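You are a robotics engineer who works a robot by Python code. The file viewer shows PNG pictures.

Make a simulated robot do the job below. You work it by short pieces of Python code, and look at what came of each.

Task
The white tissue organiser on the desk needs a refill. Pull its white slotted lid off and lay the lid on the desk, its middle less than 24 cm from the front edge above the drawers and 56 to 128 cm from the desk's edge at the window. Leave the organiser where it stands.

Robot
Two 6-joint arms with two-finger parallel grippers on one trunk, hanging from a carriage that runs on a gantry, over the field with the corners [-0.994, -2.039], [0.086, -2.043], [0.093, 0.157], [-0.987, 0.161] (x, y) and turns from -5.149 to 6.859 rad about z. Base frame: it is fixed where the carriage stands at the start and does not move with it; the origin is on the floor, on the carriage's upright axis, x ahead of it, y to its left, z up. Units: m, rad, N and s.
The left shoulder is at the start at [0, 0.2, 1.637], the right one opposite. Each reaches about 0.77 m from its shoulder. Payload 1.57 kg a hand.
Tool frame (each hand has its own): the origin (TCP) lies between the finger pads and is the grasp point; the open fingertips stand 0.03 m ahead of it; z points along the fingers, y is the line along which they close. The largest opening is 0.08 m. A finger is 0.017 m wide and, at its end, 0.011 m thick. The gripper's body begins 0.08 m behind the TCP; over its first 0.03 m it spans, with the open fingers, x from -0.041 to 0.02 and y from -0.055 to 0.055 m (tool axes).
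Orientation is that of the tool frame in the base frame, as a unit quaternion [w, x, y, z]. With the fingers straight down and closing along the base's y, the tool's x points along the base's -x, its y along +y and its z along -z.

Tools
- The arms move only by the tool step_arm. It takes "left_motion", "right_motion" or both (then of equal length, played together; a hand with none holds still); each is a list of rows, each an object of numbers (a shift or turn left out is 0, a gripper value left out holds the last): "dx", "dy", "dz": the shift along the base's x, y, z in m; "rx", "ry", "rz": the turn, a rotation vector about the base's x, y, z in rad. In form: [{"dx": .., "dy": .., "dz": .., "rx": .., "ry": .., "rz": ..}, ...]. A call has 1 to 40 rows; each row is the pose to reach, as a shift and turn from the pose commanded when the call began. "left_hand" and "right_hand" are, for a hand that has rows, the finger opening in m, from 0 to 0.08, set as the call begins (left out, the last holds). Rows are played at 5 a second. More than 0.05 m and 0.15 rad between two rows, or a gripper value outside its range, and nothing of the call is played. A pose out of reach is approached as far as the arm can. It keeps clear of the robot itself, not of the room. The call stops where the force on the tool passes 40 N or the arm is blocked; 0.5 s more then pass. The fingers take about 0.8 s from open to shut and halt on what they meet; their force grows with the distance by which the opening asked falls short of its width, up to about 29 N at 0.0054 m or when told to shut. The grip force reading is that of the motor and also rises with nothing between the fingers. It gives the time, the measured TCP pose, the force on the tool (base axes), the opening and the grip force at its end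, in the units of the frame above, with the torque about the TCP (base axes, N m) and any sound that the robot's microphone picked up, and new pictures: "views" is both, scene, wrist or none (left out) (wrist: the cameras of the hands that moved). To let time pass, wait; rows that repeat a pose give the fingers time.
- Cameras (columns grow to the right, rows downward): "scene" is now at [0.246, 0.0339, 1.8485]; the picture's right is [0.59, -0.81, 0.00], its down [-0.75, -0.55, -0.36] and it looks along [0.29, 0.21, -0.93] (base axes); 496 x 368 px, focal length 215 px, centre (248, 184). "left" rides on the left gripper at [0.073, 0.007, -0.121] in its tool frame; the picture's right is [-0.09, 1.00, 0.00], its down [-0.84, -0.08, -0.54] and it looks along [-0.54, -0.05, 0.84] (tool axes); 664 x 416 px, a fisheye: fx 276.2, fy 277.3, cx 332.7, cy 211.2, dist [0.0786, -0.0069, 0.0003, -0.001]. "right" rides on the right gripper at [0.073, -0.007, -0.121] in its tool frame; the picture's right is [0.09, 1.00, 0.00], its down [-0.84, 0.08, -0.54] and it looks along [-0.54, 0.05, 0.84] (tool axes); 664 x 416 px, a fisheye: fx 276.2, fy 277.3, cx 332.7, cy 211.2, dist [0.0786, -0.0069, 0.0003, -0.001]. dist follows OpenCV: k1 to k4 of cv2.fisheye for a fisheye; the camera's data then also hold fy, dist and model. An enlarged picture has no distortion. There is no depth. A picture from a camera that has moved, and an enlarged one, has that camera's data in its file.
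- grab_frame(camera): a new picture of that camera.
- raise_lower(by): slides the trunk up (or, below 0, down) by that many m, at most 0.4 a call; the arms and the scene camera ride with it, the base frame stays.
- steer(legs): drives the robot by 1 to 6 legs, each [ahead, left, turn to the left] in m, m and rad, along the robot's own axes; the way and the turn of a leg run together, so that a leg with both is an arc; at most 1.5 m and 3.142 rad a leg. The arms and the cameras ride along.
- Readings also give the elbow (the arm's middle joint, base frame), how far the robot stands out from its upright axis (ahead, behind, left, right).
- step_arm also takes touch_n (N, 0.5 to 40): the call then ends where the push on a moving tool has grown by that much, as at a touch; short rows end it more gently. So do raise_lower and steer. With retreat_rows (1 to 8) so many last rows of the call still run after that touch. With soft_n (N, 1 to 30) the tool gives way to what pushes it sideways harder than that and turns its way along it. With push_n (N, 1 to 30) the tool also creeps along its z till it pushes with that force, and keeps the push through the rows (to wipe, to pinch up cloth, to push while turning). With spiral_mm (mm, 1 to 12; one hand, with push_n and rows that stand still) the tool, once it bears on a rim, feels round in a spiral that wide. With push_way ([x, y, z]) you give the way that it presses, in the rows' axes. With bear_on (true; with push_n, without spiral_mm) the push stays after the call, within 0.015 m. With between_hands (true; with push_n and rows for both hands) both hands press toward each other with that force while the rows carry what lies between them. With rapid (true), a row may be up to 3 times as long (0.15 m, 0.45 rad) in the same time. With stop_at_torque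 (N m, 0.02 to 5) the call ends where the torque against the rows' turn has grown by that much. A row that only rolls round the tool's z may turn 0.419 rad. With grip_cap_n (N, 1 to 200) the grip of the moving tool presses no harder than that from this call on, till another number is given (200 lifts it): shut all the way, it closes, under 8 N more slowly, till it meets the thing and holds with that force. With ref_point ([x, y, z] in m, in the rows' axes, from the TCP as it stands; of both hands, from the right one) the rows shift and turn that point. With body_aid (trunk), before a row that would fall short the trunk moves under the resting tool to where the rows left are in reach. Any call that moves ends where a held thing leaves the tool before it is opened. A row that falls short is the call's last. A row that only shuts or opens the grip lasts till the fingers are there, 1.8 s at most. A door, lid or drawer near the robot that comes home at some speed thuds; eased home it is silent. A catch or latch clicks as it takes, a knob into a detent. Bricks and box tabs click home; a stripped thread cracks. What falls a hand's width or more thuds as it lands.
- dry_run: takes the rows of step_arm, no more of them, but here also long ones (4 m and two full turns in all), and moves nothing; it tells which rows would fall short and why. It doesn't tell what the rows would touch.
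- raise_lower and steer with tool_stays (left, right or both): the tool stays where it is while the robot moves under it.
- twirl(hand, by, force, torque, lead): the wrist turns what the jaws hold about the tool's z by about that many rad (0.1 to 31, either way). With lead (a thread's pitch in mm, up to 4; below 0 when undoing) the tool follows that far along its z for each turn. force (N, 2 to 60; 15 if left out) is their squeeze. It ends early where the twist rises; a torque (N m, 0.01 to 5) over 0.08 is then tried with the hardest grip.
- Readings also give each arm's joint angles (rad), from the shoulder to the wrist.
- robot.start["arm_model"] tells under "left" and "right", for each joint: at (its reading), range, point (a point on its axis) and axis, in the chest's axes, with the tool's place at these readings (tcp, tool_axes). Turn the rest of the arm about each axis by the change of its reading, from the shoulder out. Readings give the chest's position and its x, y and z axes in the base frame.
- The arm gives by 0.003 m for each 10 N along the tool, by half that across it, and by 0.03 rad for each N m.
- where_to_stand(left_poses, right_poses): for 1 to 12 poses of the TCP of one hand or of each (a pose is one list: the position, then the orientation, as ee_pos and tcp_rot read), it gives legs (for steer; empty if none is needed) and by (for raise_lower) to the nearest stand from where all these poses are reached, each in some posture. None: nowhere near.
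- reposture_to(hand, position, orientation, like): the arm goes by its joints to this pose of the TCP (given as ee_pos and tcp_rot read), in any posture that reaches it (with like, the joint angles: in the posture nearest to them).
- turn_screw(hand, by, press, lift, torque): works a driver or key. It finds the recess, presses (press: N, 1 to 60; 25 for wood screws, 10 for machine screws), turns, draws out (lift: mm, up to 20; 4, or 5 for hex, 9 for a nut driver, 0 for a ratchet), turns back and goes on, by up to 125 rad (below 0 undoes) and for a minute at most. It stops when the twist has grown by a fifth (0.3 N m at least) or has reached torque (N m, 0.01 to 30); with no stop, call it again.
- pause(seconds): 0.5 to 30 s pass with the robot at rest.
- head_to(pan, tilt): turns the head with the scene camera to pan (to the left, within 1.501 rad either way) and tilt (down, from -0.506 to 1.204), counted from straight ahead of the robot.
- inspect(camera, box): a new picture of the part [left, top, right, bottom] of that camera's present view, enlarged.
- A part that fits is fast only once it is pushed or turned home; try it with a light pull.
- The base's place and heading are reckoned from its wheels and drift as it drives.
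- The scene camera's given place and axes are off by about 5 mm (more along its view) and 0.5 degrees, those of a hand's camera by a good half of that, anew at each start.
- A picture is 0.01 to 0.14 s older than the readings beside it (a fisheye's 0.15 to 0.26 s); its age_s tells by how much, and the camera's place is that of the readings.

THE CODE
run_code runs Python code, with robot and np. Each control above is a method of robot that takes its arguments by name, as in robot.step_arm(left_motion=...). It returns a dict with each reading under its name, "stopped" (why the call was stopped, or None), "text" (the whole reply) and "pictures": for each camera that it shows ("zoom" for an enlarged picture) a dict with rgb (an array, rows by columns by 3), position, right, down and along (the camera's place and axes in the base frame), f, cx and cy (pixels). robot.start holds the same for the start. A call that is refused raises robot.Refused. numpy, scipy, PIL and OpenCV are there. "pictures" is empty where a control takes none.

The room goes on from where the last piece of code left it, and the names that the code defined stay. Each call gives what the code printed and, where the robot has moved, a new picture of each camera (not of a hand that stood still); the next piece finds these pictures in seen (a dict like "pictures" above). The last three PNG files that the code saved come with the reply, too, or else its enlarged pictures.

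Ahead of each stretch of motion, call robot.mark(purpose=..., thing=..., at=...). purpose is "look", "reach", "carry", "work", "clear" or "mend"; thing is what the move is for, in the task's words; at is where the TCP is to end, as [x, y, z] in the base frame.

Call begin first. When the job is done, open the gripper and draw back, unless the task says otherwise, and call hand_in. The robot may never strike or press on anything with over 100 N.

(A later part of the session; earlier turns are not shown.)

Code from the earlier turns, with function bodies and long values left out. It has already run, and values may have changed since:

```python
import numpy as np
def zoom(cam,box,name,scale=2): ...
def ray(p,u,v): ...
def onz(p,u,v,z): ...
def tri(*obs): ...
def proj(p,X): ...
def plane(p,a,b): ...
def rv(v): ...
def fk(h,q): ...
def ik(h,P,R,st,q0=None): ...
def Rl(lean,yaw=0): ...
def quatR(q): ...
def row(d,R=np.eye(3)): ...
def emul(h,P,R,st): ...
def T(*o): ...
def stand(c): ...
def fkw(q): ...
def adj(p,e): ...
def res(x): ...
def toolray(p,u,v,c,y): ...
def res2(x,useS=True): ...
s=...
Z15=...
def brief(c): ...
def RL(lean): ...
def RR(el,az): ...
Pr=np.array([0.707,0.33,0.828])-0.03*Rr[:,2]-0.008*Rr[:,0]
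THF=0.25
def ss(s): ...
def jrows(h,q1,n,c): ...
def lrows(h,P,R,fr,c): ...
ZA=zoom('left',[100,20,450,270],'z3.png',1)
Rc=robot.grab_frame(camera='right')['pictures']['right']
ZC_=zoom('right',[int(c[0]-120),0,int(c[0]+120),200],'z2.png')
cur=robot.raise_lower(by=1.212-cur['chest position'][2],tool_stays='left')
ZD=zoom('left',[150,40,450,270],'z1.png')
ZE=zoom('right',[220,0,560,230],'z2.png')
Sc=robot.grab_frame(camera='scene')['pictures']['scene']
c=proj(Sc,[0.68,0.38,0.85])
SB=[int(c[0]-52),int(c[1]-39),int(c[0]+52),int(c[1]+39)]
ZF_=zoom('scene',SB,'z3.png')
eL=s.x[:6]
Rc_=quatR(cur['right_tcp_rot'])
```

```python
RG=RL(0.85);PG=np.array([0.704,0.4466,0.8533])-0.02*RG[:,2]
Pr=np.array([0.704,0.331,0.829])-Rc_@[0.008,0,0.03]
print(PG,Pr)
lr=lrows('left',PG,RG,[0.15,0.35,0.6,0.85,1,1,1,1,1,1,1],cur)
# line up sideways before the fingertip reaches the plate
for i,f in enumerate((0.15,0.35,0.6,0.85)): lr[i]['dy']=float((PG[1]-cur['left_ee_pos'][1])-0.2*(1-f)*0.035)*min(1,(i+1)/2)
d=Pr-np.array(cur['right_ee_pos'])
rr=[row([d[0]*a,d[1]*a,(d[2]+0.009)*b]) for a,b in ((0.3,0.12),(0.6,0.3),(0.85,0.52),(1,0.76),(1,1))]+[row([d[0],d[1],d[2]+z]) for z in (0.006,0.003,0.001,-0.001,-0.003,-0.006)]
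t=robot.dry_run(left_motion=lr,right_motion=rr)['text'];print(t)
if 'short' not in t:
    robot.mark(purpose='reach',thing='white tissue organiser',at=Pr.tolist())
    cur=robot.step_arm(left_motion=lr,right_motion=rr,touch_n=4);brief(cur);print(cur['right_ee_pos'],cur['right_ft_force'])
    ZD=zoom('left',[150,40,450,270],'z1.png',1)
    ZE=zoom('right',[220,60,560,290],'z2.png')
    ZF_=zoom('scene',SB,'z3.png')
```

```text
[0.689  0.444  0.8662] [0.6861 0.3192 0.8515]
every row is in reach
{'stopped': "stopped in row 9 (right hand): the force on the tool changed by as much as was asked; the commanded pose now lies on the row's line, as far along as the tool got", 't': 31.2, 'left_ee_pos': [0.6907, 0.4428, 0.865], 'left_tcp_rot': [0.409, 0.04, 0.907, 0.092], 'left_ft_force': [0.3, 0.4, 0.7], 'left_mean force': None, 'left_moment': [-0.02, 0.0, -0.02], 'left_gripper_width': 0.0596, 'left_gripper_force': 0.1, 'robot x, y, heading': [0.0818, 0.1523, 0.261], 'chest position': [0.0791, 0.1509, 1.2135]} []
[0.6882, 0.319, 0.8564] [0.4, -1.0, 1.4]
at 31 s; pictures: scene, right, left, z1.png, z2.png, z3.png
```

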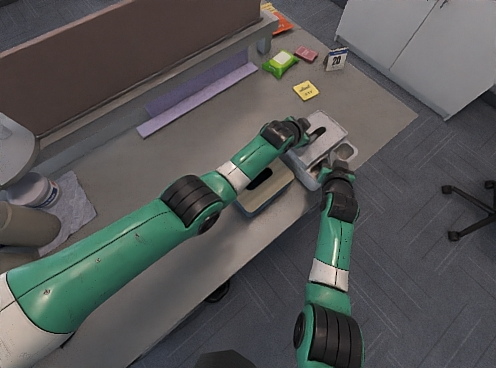

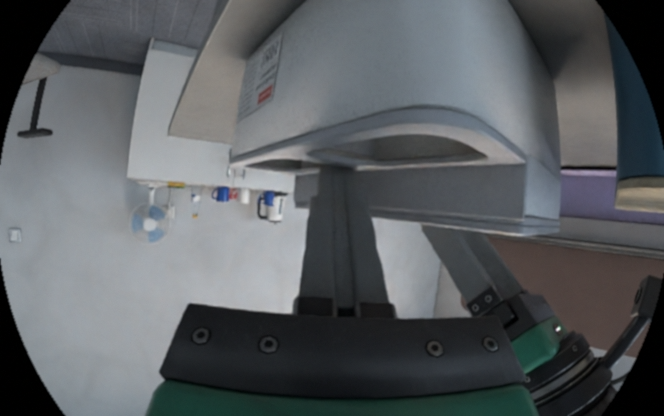

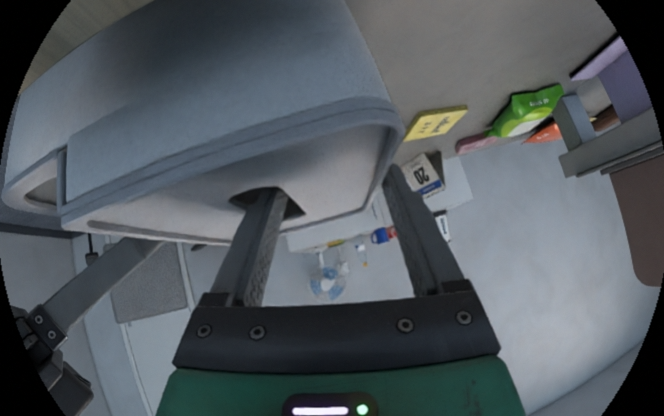

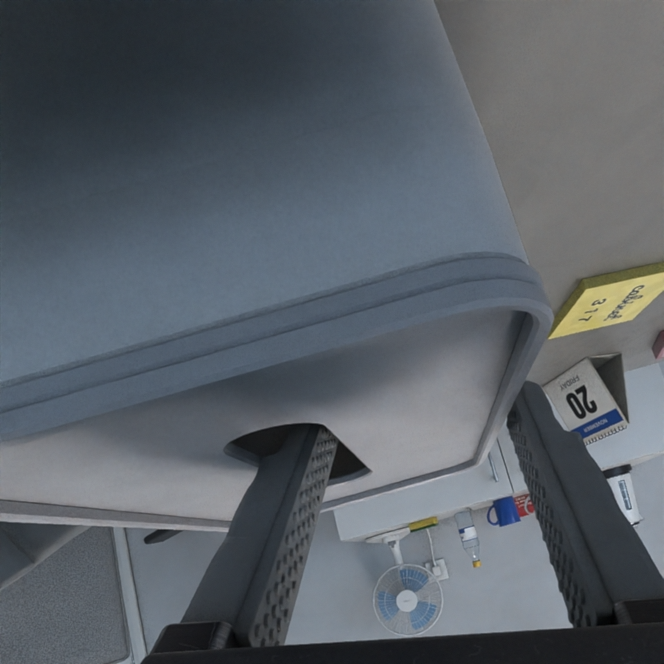

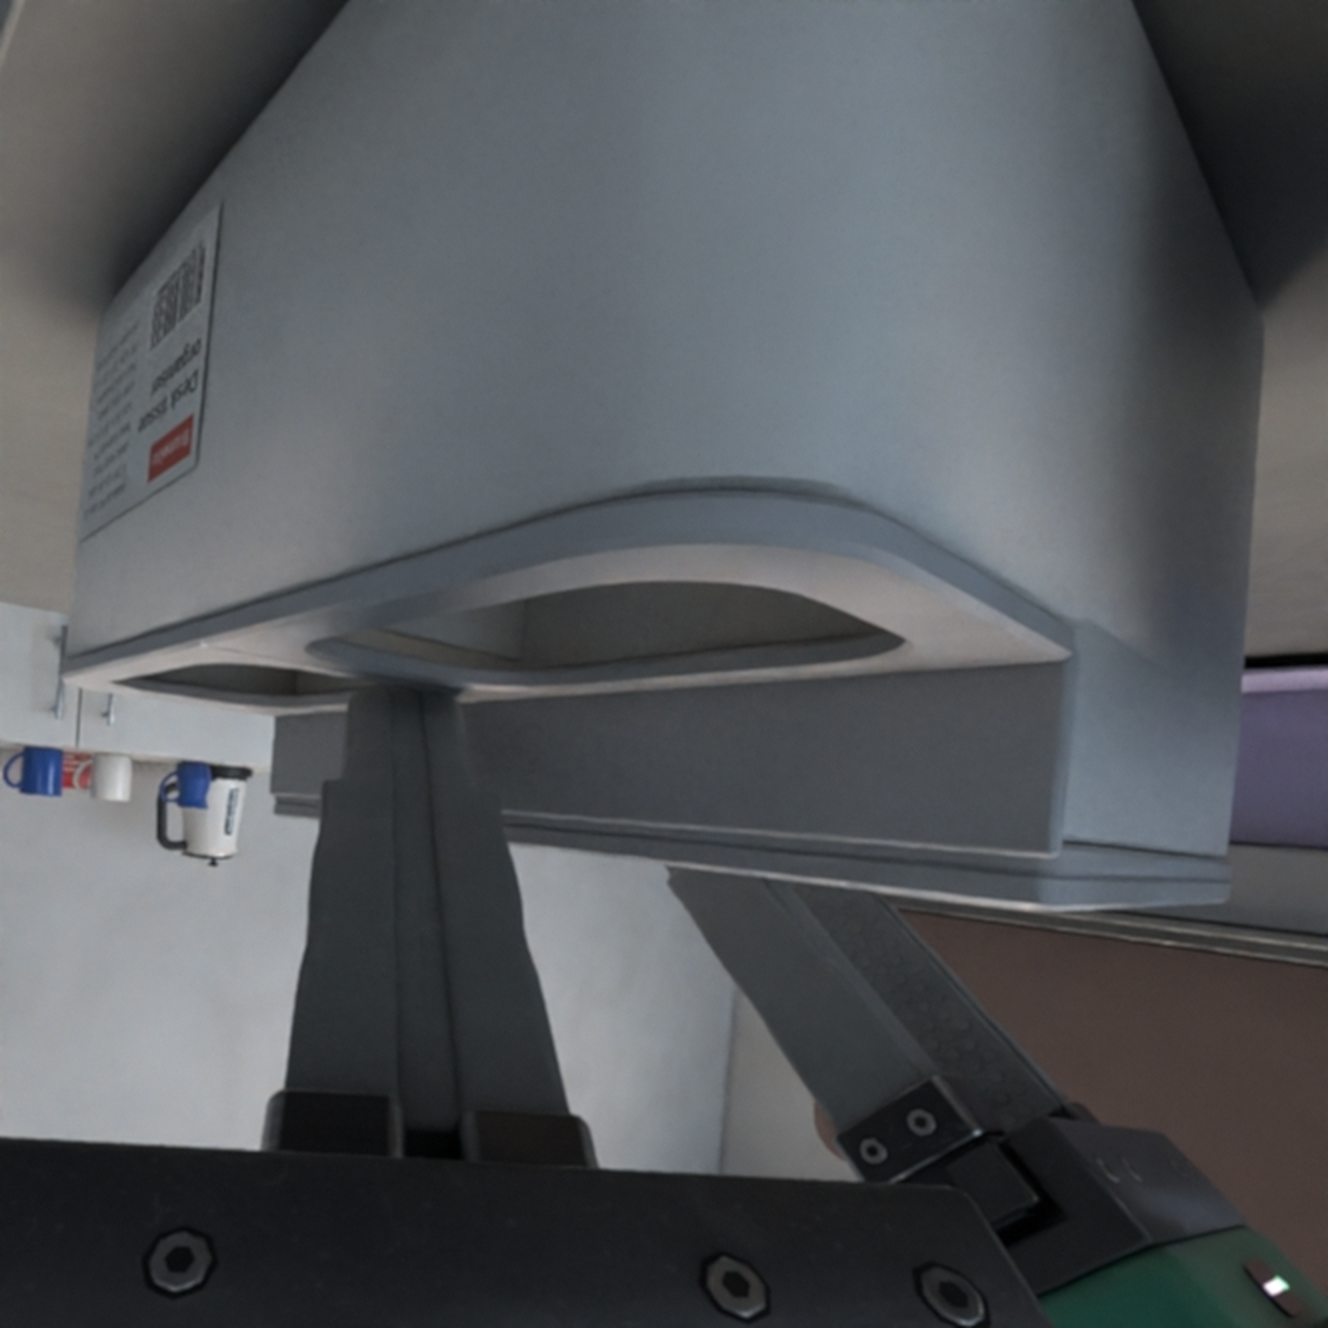

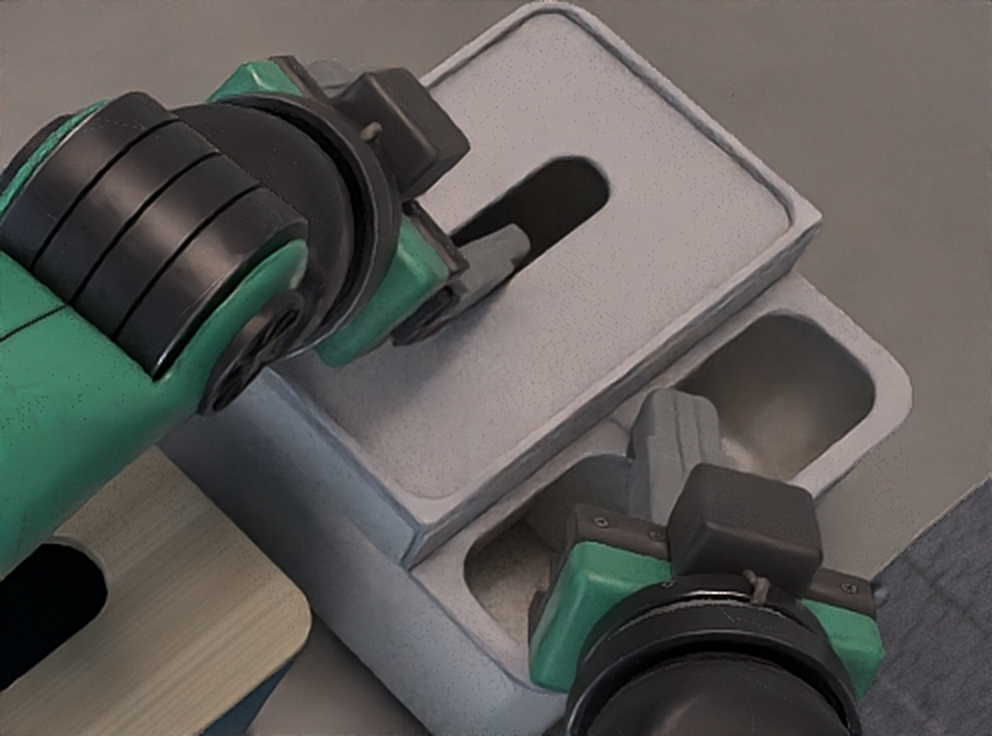

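```python
robot.mark(purpose='reach',thing='white slotted lid',at=cur['left_ee_pos'])
cur=robot.step_arm(left_motion=[row([0,0,0])],left_hand=0.0,grip_cap_n=26);brief(cur)
if 0.044<cur['left_gripper_width']<0.052:
    robot.mark(purpose='work',thing='white tissue organiser',at=cur['right_ee_pos'])
    cur=robot.step_arm(right_motion=[row([0,0,0])]*4,push_n=16,push_way=[0,0,-1],bear_on=True);print(cur['text'])
    ZF_=zoom('scene',SB,'z3.png')
```

```text
{'stopped': None, 't': 32.1, 'left_ee_pos': [0.6907, 0.4432, 0.8653], 'left_tcp_rot': [0.409, 0.039, 0.907, 0.093], 'left_ft_force': [1.3, 2.4, 0.0], 'left_mean force': [0.17, 0.65, 0.32], 'left_moment': [0.0, -0.01, 0.03], 'left_gripper_width': 0.0483, 'left_gripper_force': 25.2, 'robot x, y, heading': [0.0818, 0.1523, 0.261], 'chest position': [0.0792, 0.1509, 1.2136]} []
t: 33.1
left_ee_pos: [0.6894, 0.4426, 0.866]
left_tcp_rot: [0.408, 0.037, 0.907, 0.094]
left_ft_force: [2.1, 3.9, -0.7]
left_mean force: [2.73, 3.62, 0.0]
left_moment: [0.0, 0.0, 0.22]
left_gripper_width: 0.0483
left_gripper_force: 24.6
left_joint angles: [-0.12, 0.949, 0.0, 0.543, -0.063, -0.63, -0.185]
left_elbow: [0.2929, 0.3801, 1.0606]
right_ee_pos: [0.6883, 0.3188, 0.856]
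right_tcp_rot: [0.474, -0.251, 0.832, 0.143]
right_ft_force: [-5.9, -6.8, 17.0]
right_mean force: [-5.45, -5.16, 12.17]
right_still pressing with: 16
right_moment: [0.17, -0.08, 0.06]
right_gripper_width: 0.0
right_gripper_force: 22.5
right_joint angles: [-0.311, 0.796, 0.0, 0.681, 0.044, -0.44, -0.049]
right_elbow: [0.3317, 0.0845, 1.0263]
right joints allow a turn about the tool's z of: [2.967, -2.967]
trunk travel left (down, up): [-0.213, 0.423]
robot x, y, heading: [0.0818, 0.1523, 0.261]
stands out: [0.701, 0.094, 0.27, 0.279]
chest position: [0.0793, 0.1507, 1.2137]
chest axes: [[0.9672, 0.2539, 0.0004], [-0.2539, 0.9672, -0.0002], [-0.0004, 0.0001, 1.0]]
head pan, tilt: [0.635, 1.201]
at 33 s; pictures: scene, left, z3.png
```

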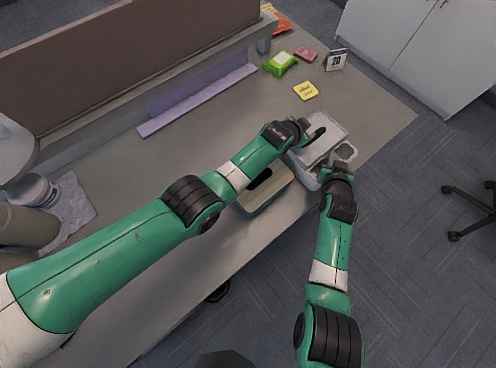

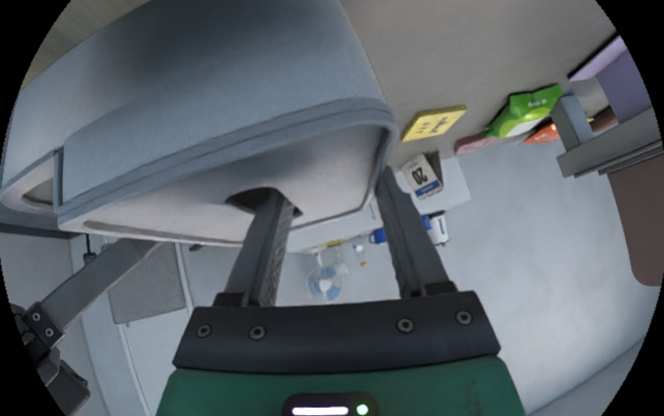

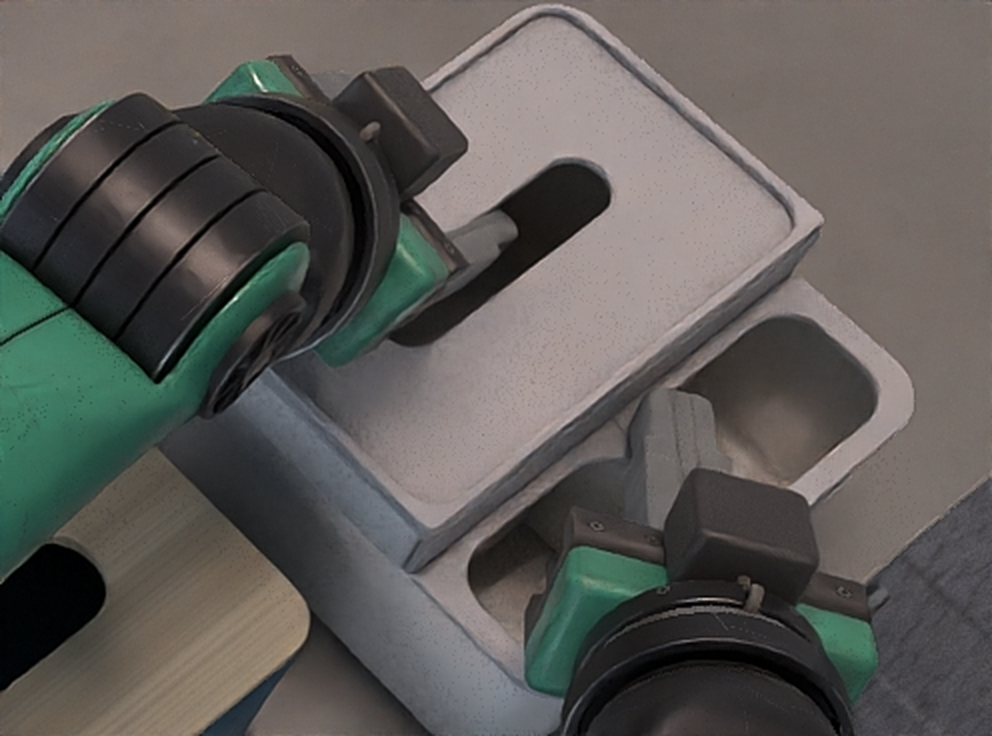

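```python
G1=cur
robot.mark(purpose='work',thing='white slotted lid',at=[0.690,0.443,0.880])
cur=robot.step_arm(left_motion=[row([0,0,z]) for z in (0.002,0.004,0.006,0.008,0.011,0.014)]);print(cur['text'])
ZE=zoom('right',[220,60,560,290],'z2.png')
ZF_=zoom('scene',SB,'z3.png')
```

```text
t: 34.7
left_ee_pos: [0.6893, 0.4416, 0.8761]
left_tcp_rot: [0.406, 0.04, 0.908, 0.098]
left_ft_force: [3.8, 1.6, -11.0]
left_moment: [0.43, -0.05, 0.26]
left_gripper_width: 0.0483
left_gripper_force: 24.1
left_joint angles: [-0.127, 0.927, 0.0, 0.634, -0.077, -0.703, -0.183]
left_elbow: [0.2872, 0.3793, 1.057]
right_ee_pos: [0.6894, 0.3192, 0.8579]
right_tcp_rot: [0.475, -0.252, 0.83, 0.145]
right_ft_force: [-3.8, -4.2, 16.1]
right_still pressing with: 16
right_moment: [0.28, -0.15, 0.1]
right_gripper_width: 0.0
right_gripper_force: 22.6
right_joint angles: [-0.311, 0.799, 0.0, 0.682, 0.047, -0.44, -0.052]
right_elbow: [0.3301, 0.0896, 1.0251]
left joints allow a turn about the tool's z of: [2.793, -3.142]
trunk travel left (down, up): [-0.213, 0.423]
robot x, y, heading: [0.0818, 0.1523, 0.261]
stands out: [0.699, 0.094, 0.27, 0.279]
chest position: [0.0793, 0.1505, 1.2135]
chest axes: [[0.9672, 0.2539, 0.0003], [-0.2539, 0.9672, -0.0004], [-0.0004, 0.0004, 1.0]]
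head pan, tilt: [0.635, 1.201]
at 35 s; pictures: scene, left, z2.png, z3.png
```

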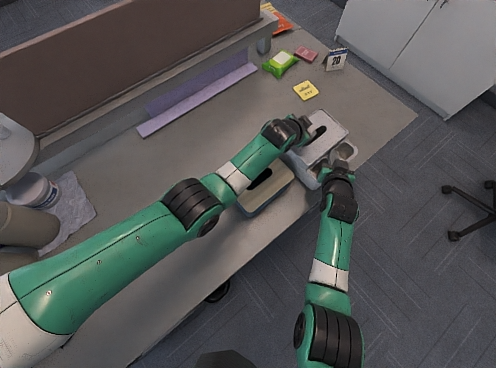

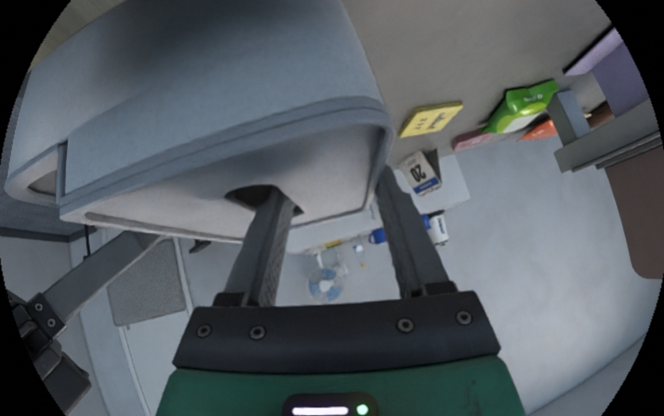

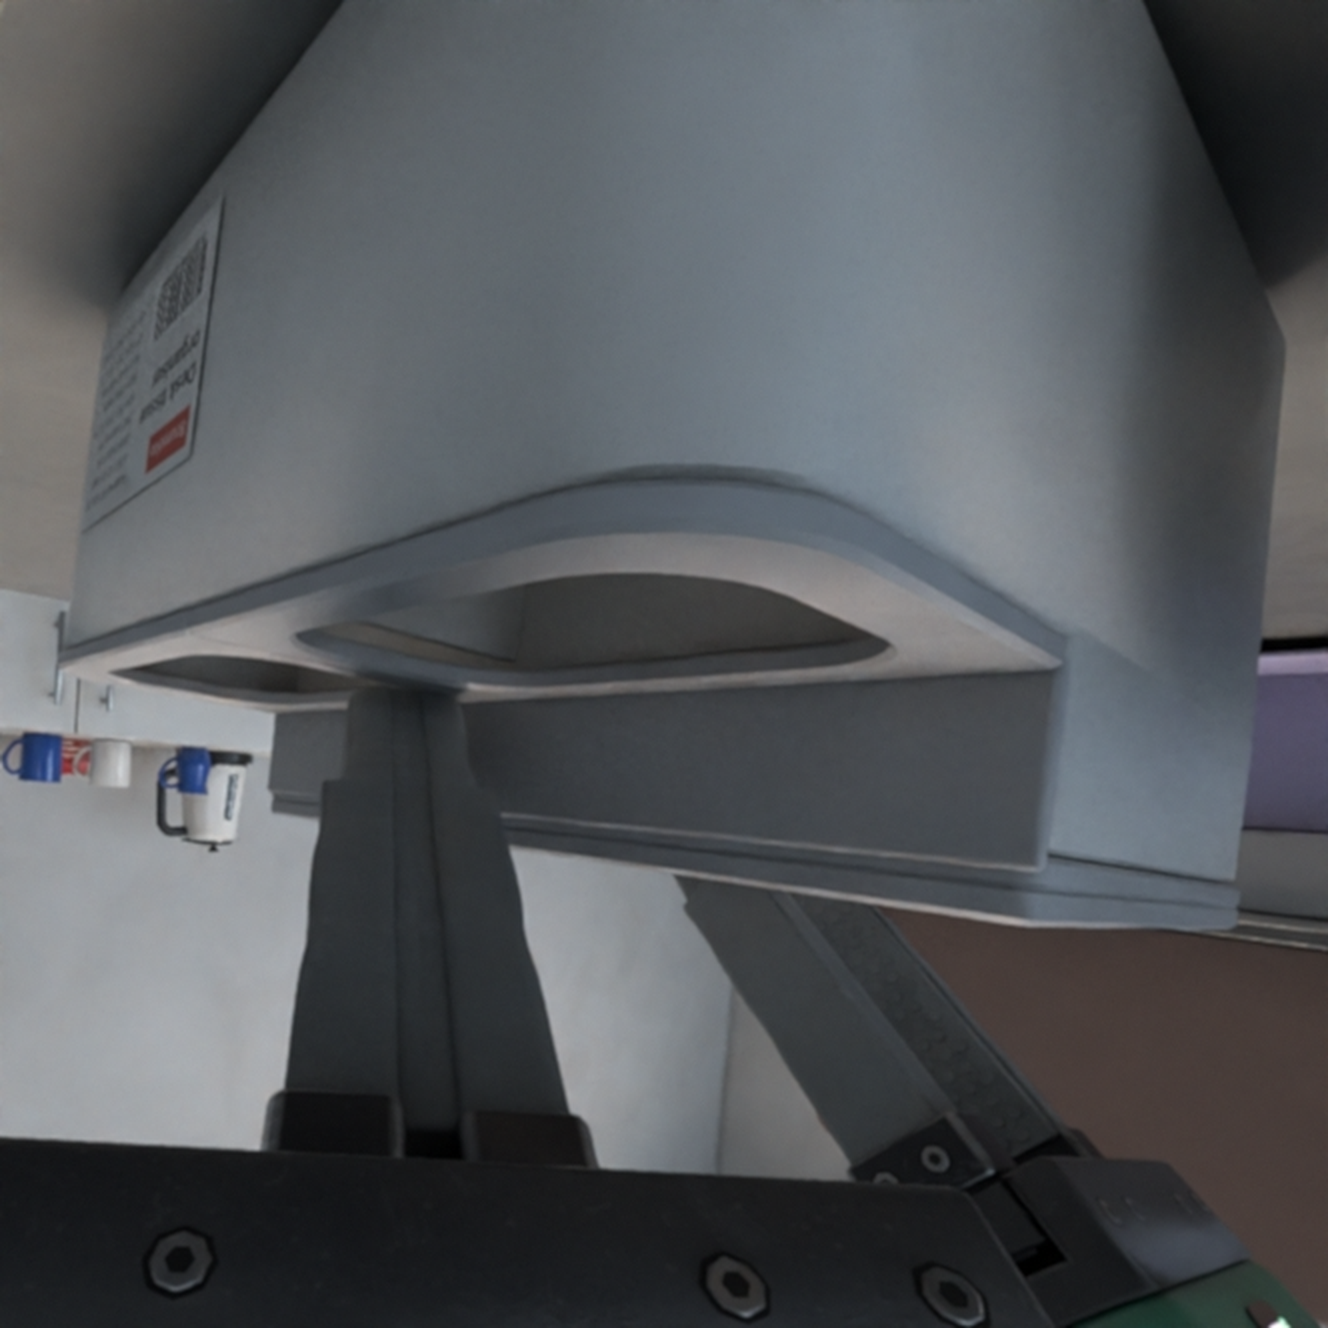

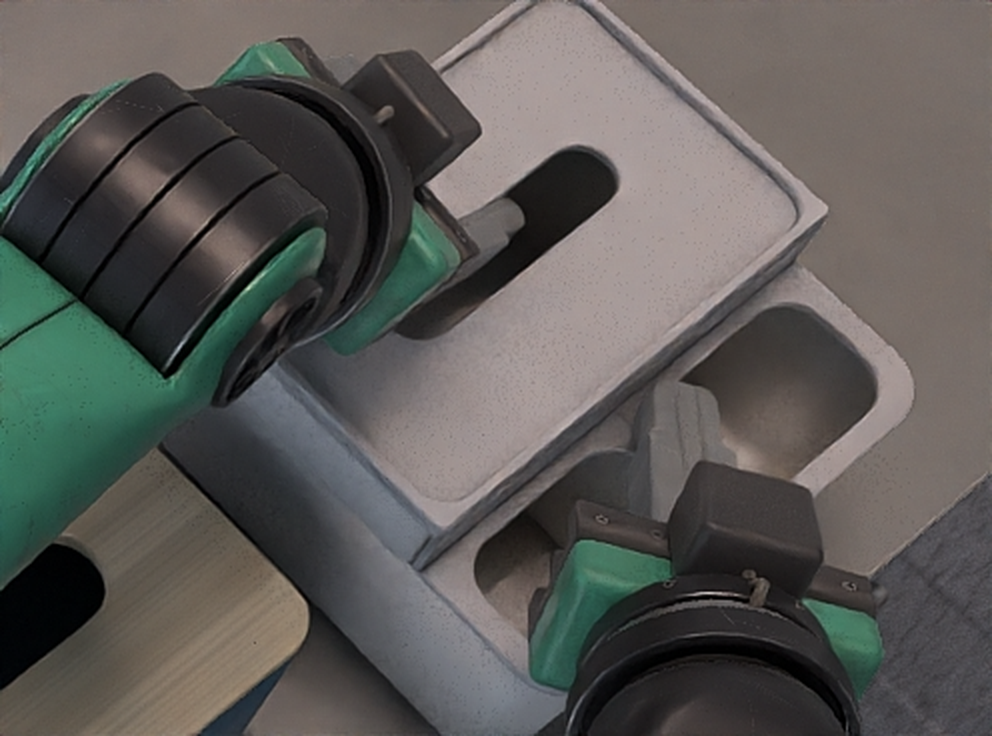

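```python
ZD2=zoom('left',[210,110,430,260],'z1.png')
ZF2=zoom('scene',[285,105,345,150],'z2.png')
```

```text
at 35 s; pictures: z1.png, z2.png
```

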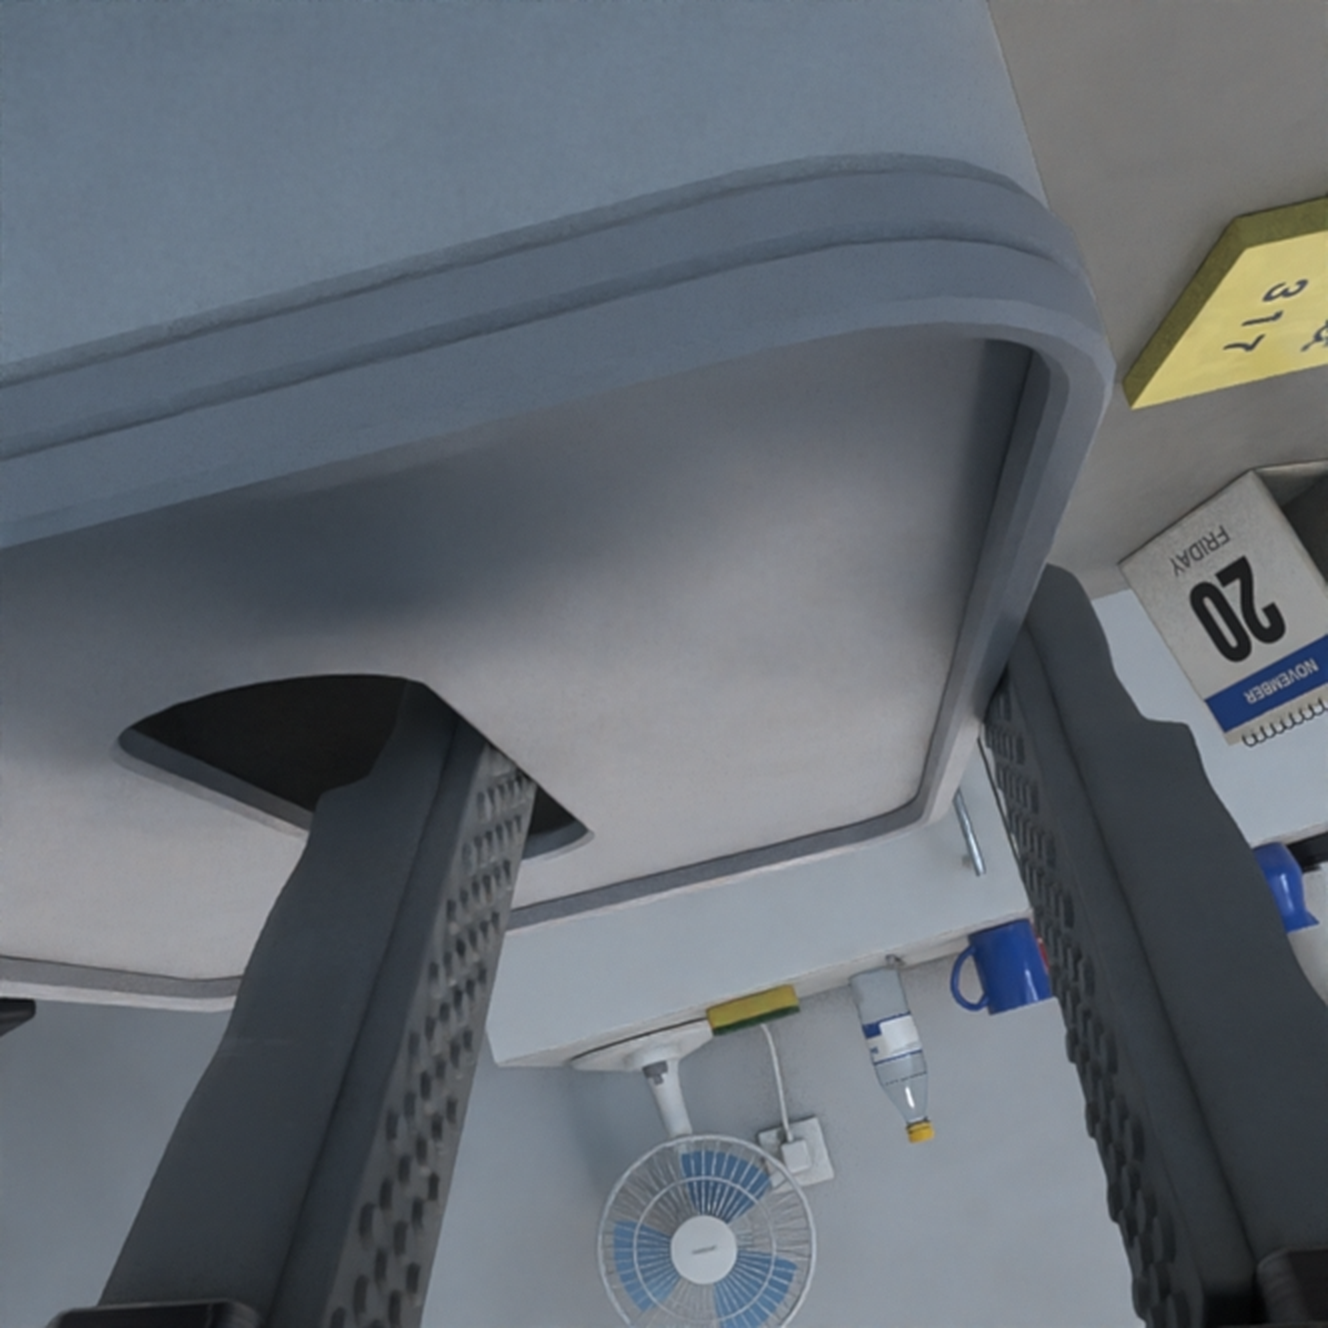

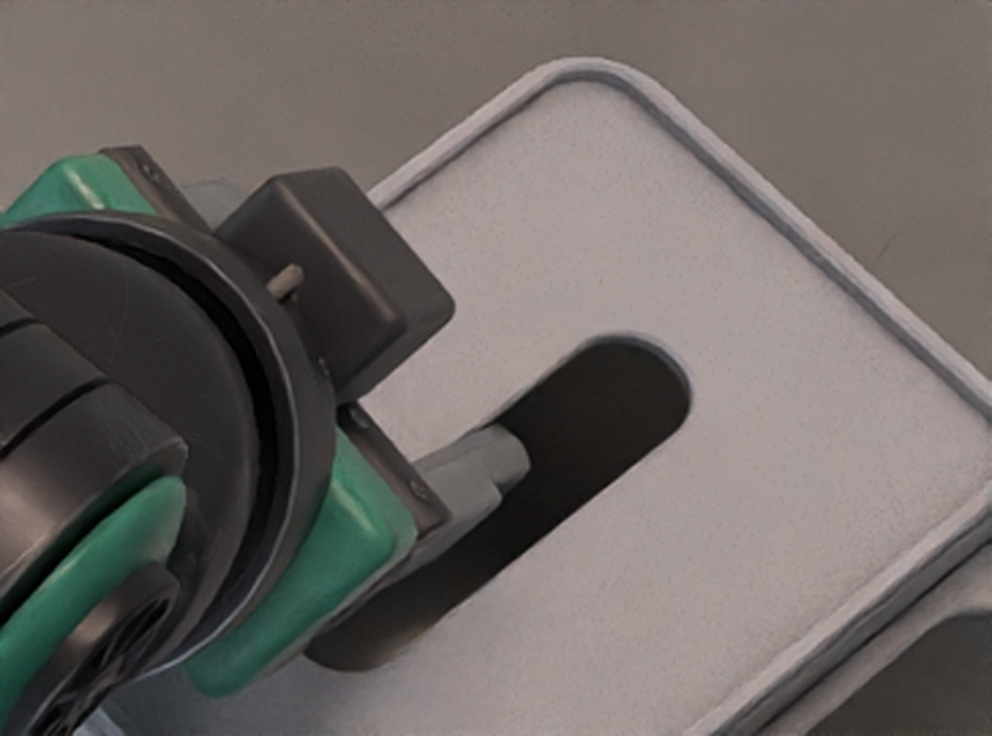

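```python
robot.mark(purpose='work',thing='white slotted lid',at=cur['left_ee_pos'])
cur=robot.step_arm(left_motion=[row([0,0,0])],left_hand=0.0,grip_cap_n=200);brief(cur)
robot.mark(purpose='work',thing='white tissue organiser',at=cur['right_ee_pos'])
cur=robot.step_arm(right_motion=[row([0,0,0])]*4,push_n=28,push_way=[0,0,-1],bear_on=True);print(cur['text'])
ZD3=zoom('left',[210,110,430,260],'z1.png')
ZE=zoom('right',[220,60,560,290],'z2.png',1)
ZF_=zoom('scene',SB,'z3.png')
```

```text
{'stopped': None, 't': 35.0, 'left_ee_pos': [0.6892, 0.4416, 0.8762], 'left_tcp_rot': [0.406, 0.04, 0.908, 0.098], 'left_ft_force': [3.4, 1.5, -10.3], 'left_mean force': [3.34, 1.25, -11.14], 'left_moment': [0.46, 0.02, 0.25], 'left_gripper_width': 0.0483, 'left_gripper_force': 24.8, 'robot x, y, heading': [0.0818, 0.1523, 0.261], 'chest position': [0.0793, 0.1505, 1.2136]} []
t: 36.2
left_ee_pos: [0.689, 0.4426, 0.8752]
left_tcp_rot: [0.405, 0.037, 0.908, 0.097]
left_ft_force: [6.7, 3.8, -13.6]
left_mean force: [6.56, 4.42, -12.84]
left_moment: [0.35, -0.03, 0.42]
left_gripper_width: 0.0483
left_gripper_force: 25.0
left_joint angles: [-0.126, 0.929, 0.0, 0.627, -0.077, -0.7, -0.178]
left_elbow: [0.2887, 0.3772, 1.0572]
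right_ee_pos: [0.6903, 0.3203, 0.8582]
right_tcp_rot: [0.481, -0.252, 0.827, 0.149]
right_ft_force: [-9.5, -6.6, 27.3]
right_mean force: [-9.85, -7.45, 26.56]
right_still pressing with: 28
right_moment: [0.42, -0.17, 0.22]
right_gripper_width: 0.0
right_gripper_force: 23.5
right_joint angles: [-0.309, 0.801, 0.0, 0.668, 0.066, -0.415, -0.07]
right_elbow: [0.3345, 0.0881, 1.0239]
right joints allow a turn about the tool's z of: [2.967, -2.967]
trunk travel left (down, up): [-0.213, 0.423]
robot x, y, heading: [0.0818, 0.1523, 0.261]
stands out: [0.7, 0.094, 0.27, 0.279]
chest position: [0.0793, 0.1509, 1.2138]
chest axes: [[0.9672, 0.254, 0.0005], [-0.254, 0.9672, -0.0004], [-0.0006, 0.0003, 1.0]]
head pan, tilt: [0.635, 1.201]
at 36 s; pictures: scene, z1.png, z2.png, z3.png
```

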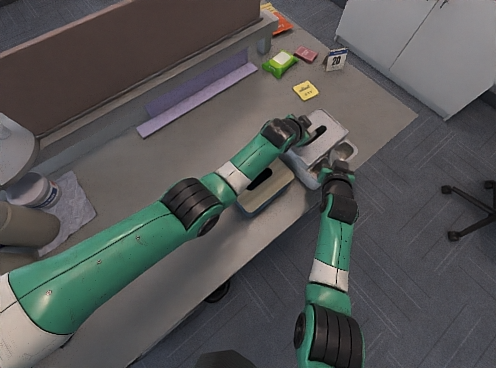

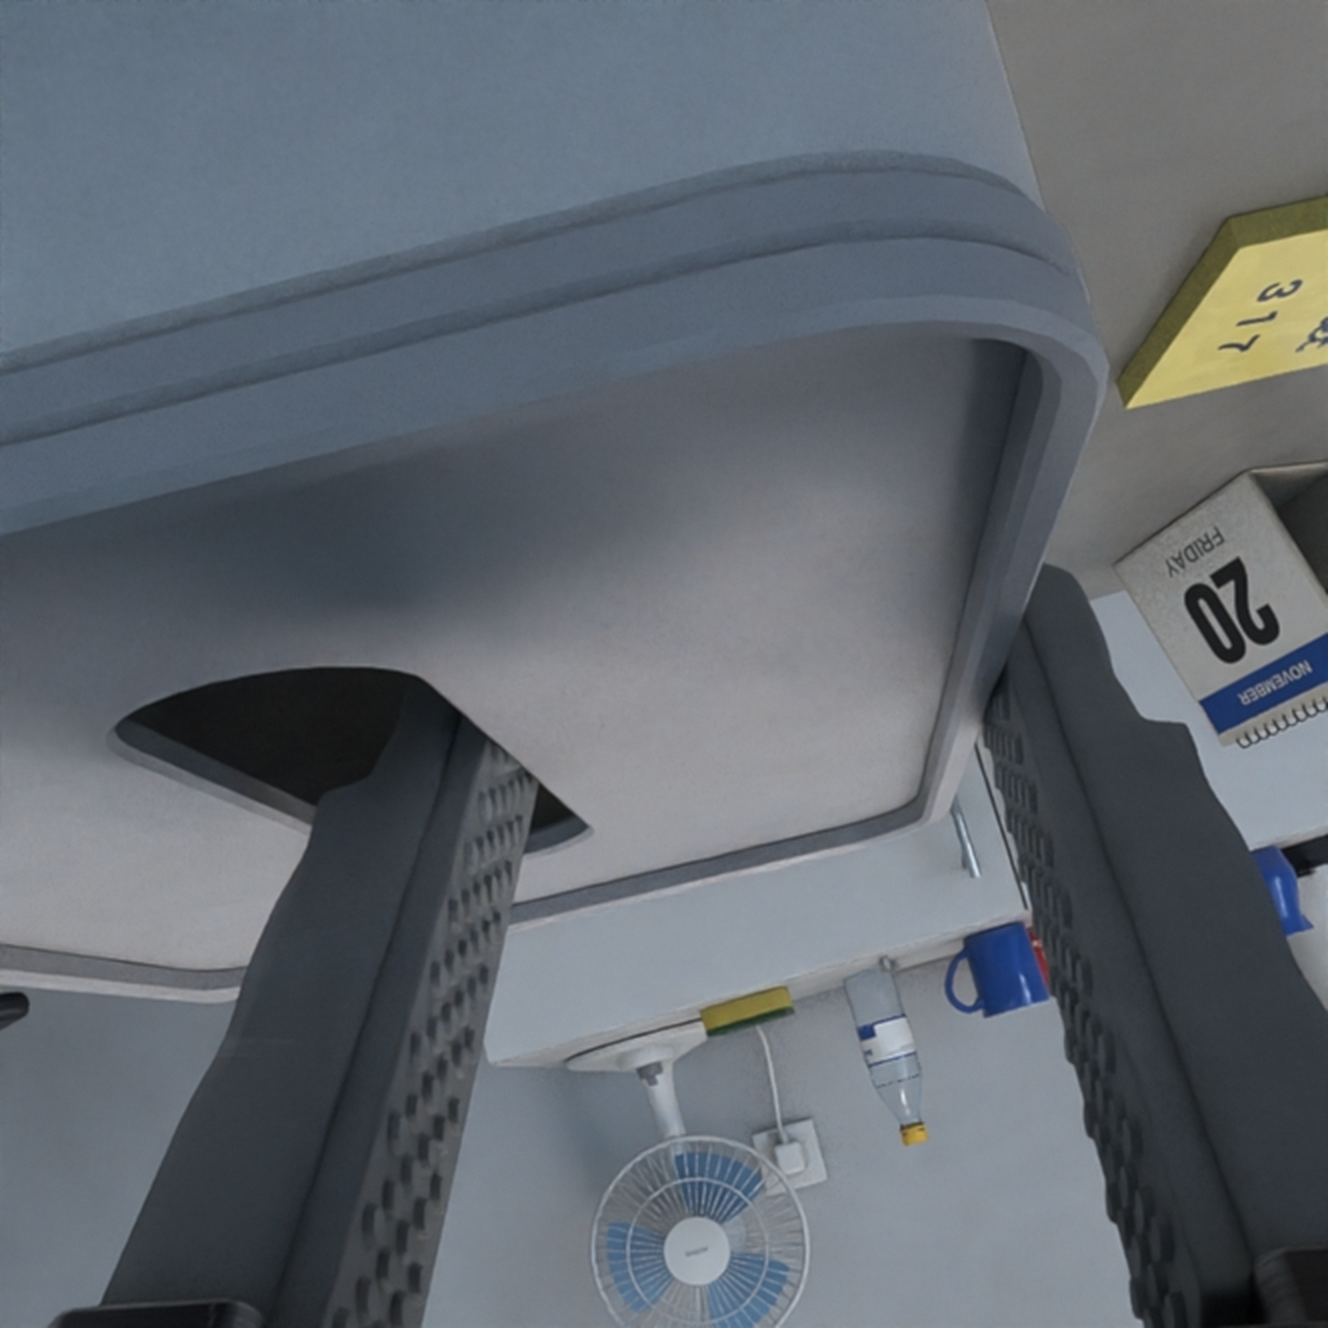

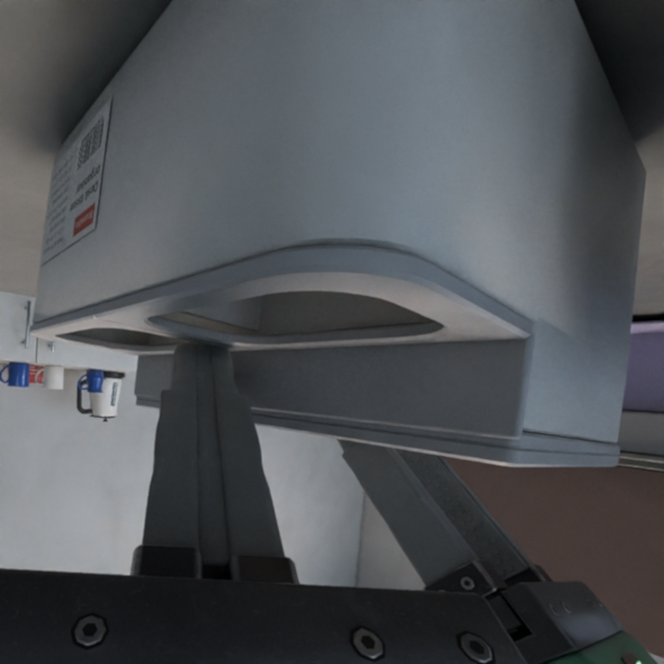

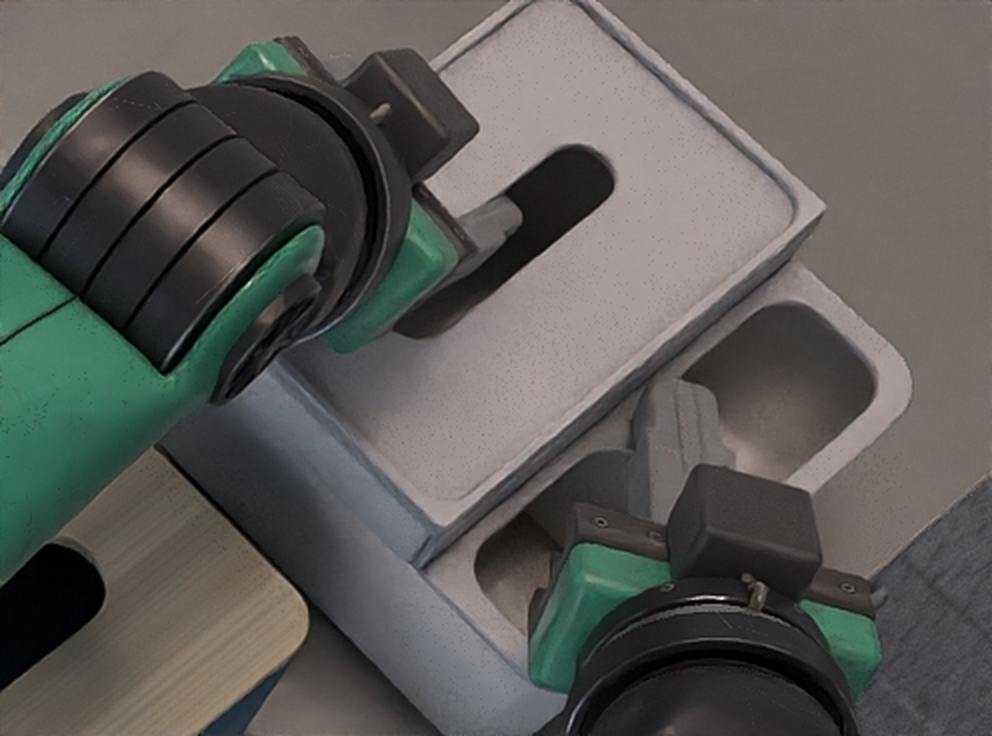

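```python
robot.mark(purpose='work',thing='white slotted lid',at=[0.692,0.446,0.877])
rows=[row(np.array([0.003,0.0035,0.002])*f,rv(np.array([-0.006,0,0.005])*f)) for f in (0.35,0.7,1)]
cur=robot.step_arm(left_motion=rows);print(cur['text'])
ZD3=zoom('left',[210,110,430,260],'z1.png')
ZE=zoom('right',[220,60,560,290],'z2.png',1)
ZF_=zoom('scene',SB,'z3.png')
```

```text
t: 37.4
left_ee_pos: [0.6913, 0.4429, 0.8749]
left_tcp_rot: [0.404, 0.039, 0.909, 0.093]
left_ft_force: [2.9, -0.7, -15.3]
left_moment: [0.3, 0.0, 0.02]
left_gripper_width: 0.0483
left_gripper_force: 23.9
left_joint angles: [-0.119, 0.953, 0.0, 0.583, -0.056, -0.681, -0.197]
left_elbow: [0.2938, 0.383, 1.0652]
right_ee_pos: [0.6917, 0.3209, 0.858]
right_tcp_rot: [0.483, -0.249, 0.826, 0.149]
right_ft_force: [-5.6, -3.7, 27.5]
right_still pressing with: 28
right_moment: [0.48, -0.26, 0.03]
right_gripper_width: 0.0
right_gripper_force: 22.7
right_joint angles: [-0.312, 0.813, 0.0, 0.637, 0.052, -0.391, -0.052]
right_elbow: [0.3301, 0.0877, 1.0317]
left joints allow a turn about the tool's z of: [2.793, -3.142]
trunk travel left (down, up): [-0.213, 0.423]
robot x, y, heading: [0.0818, 0.1522, 0.261]
stands out: [0.702, 0.094, 0.269, 0.28]
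chest position: [0.0792, 0.1506, 1.2138]
chest axes: [[0.9673, 0.2538, 0.0004], [-0.2538, 0.9673, -0.0006], [-0.0005, 0.0005, 1.0]]
head pan, tilt: [0.635, 1.201]
at 37 s; pictures: scene, z1.png, z2.png, z3.png
```

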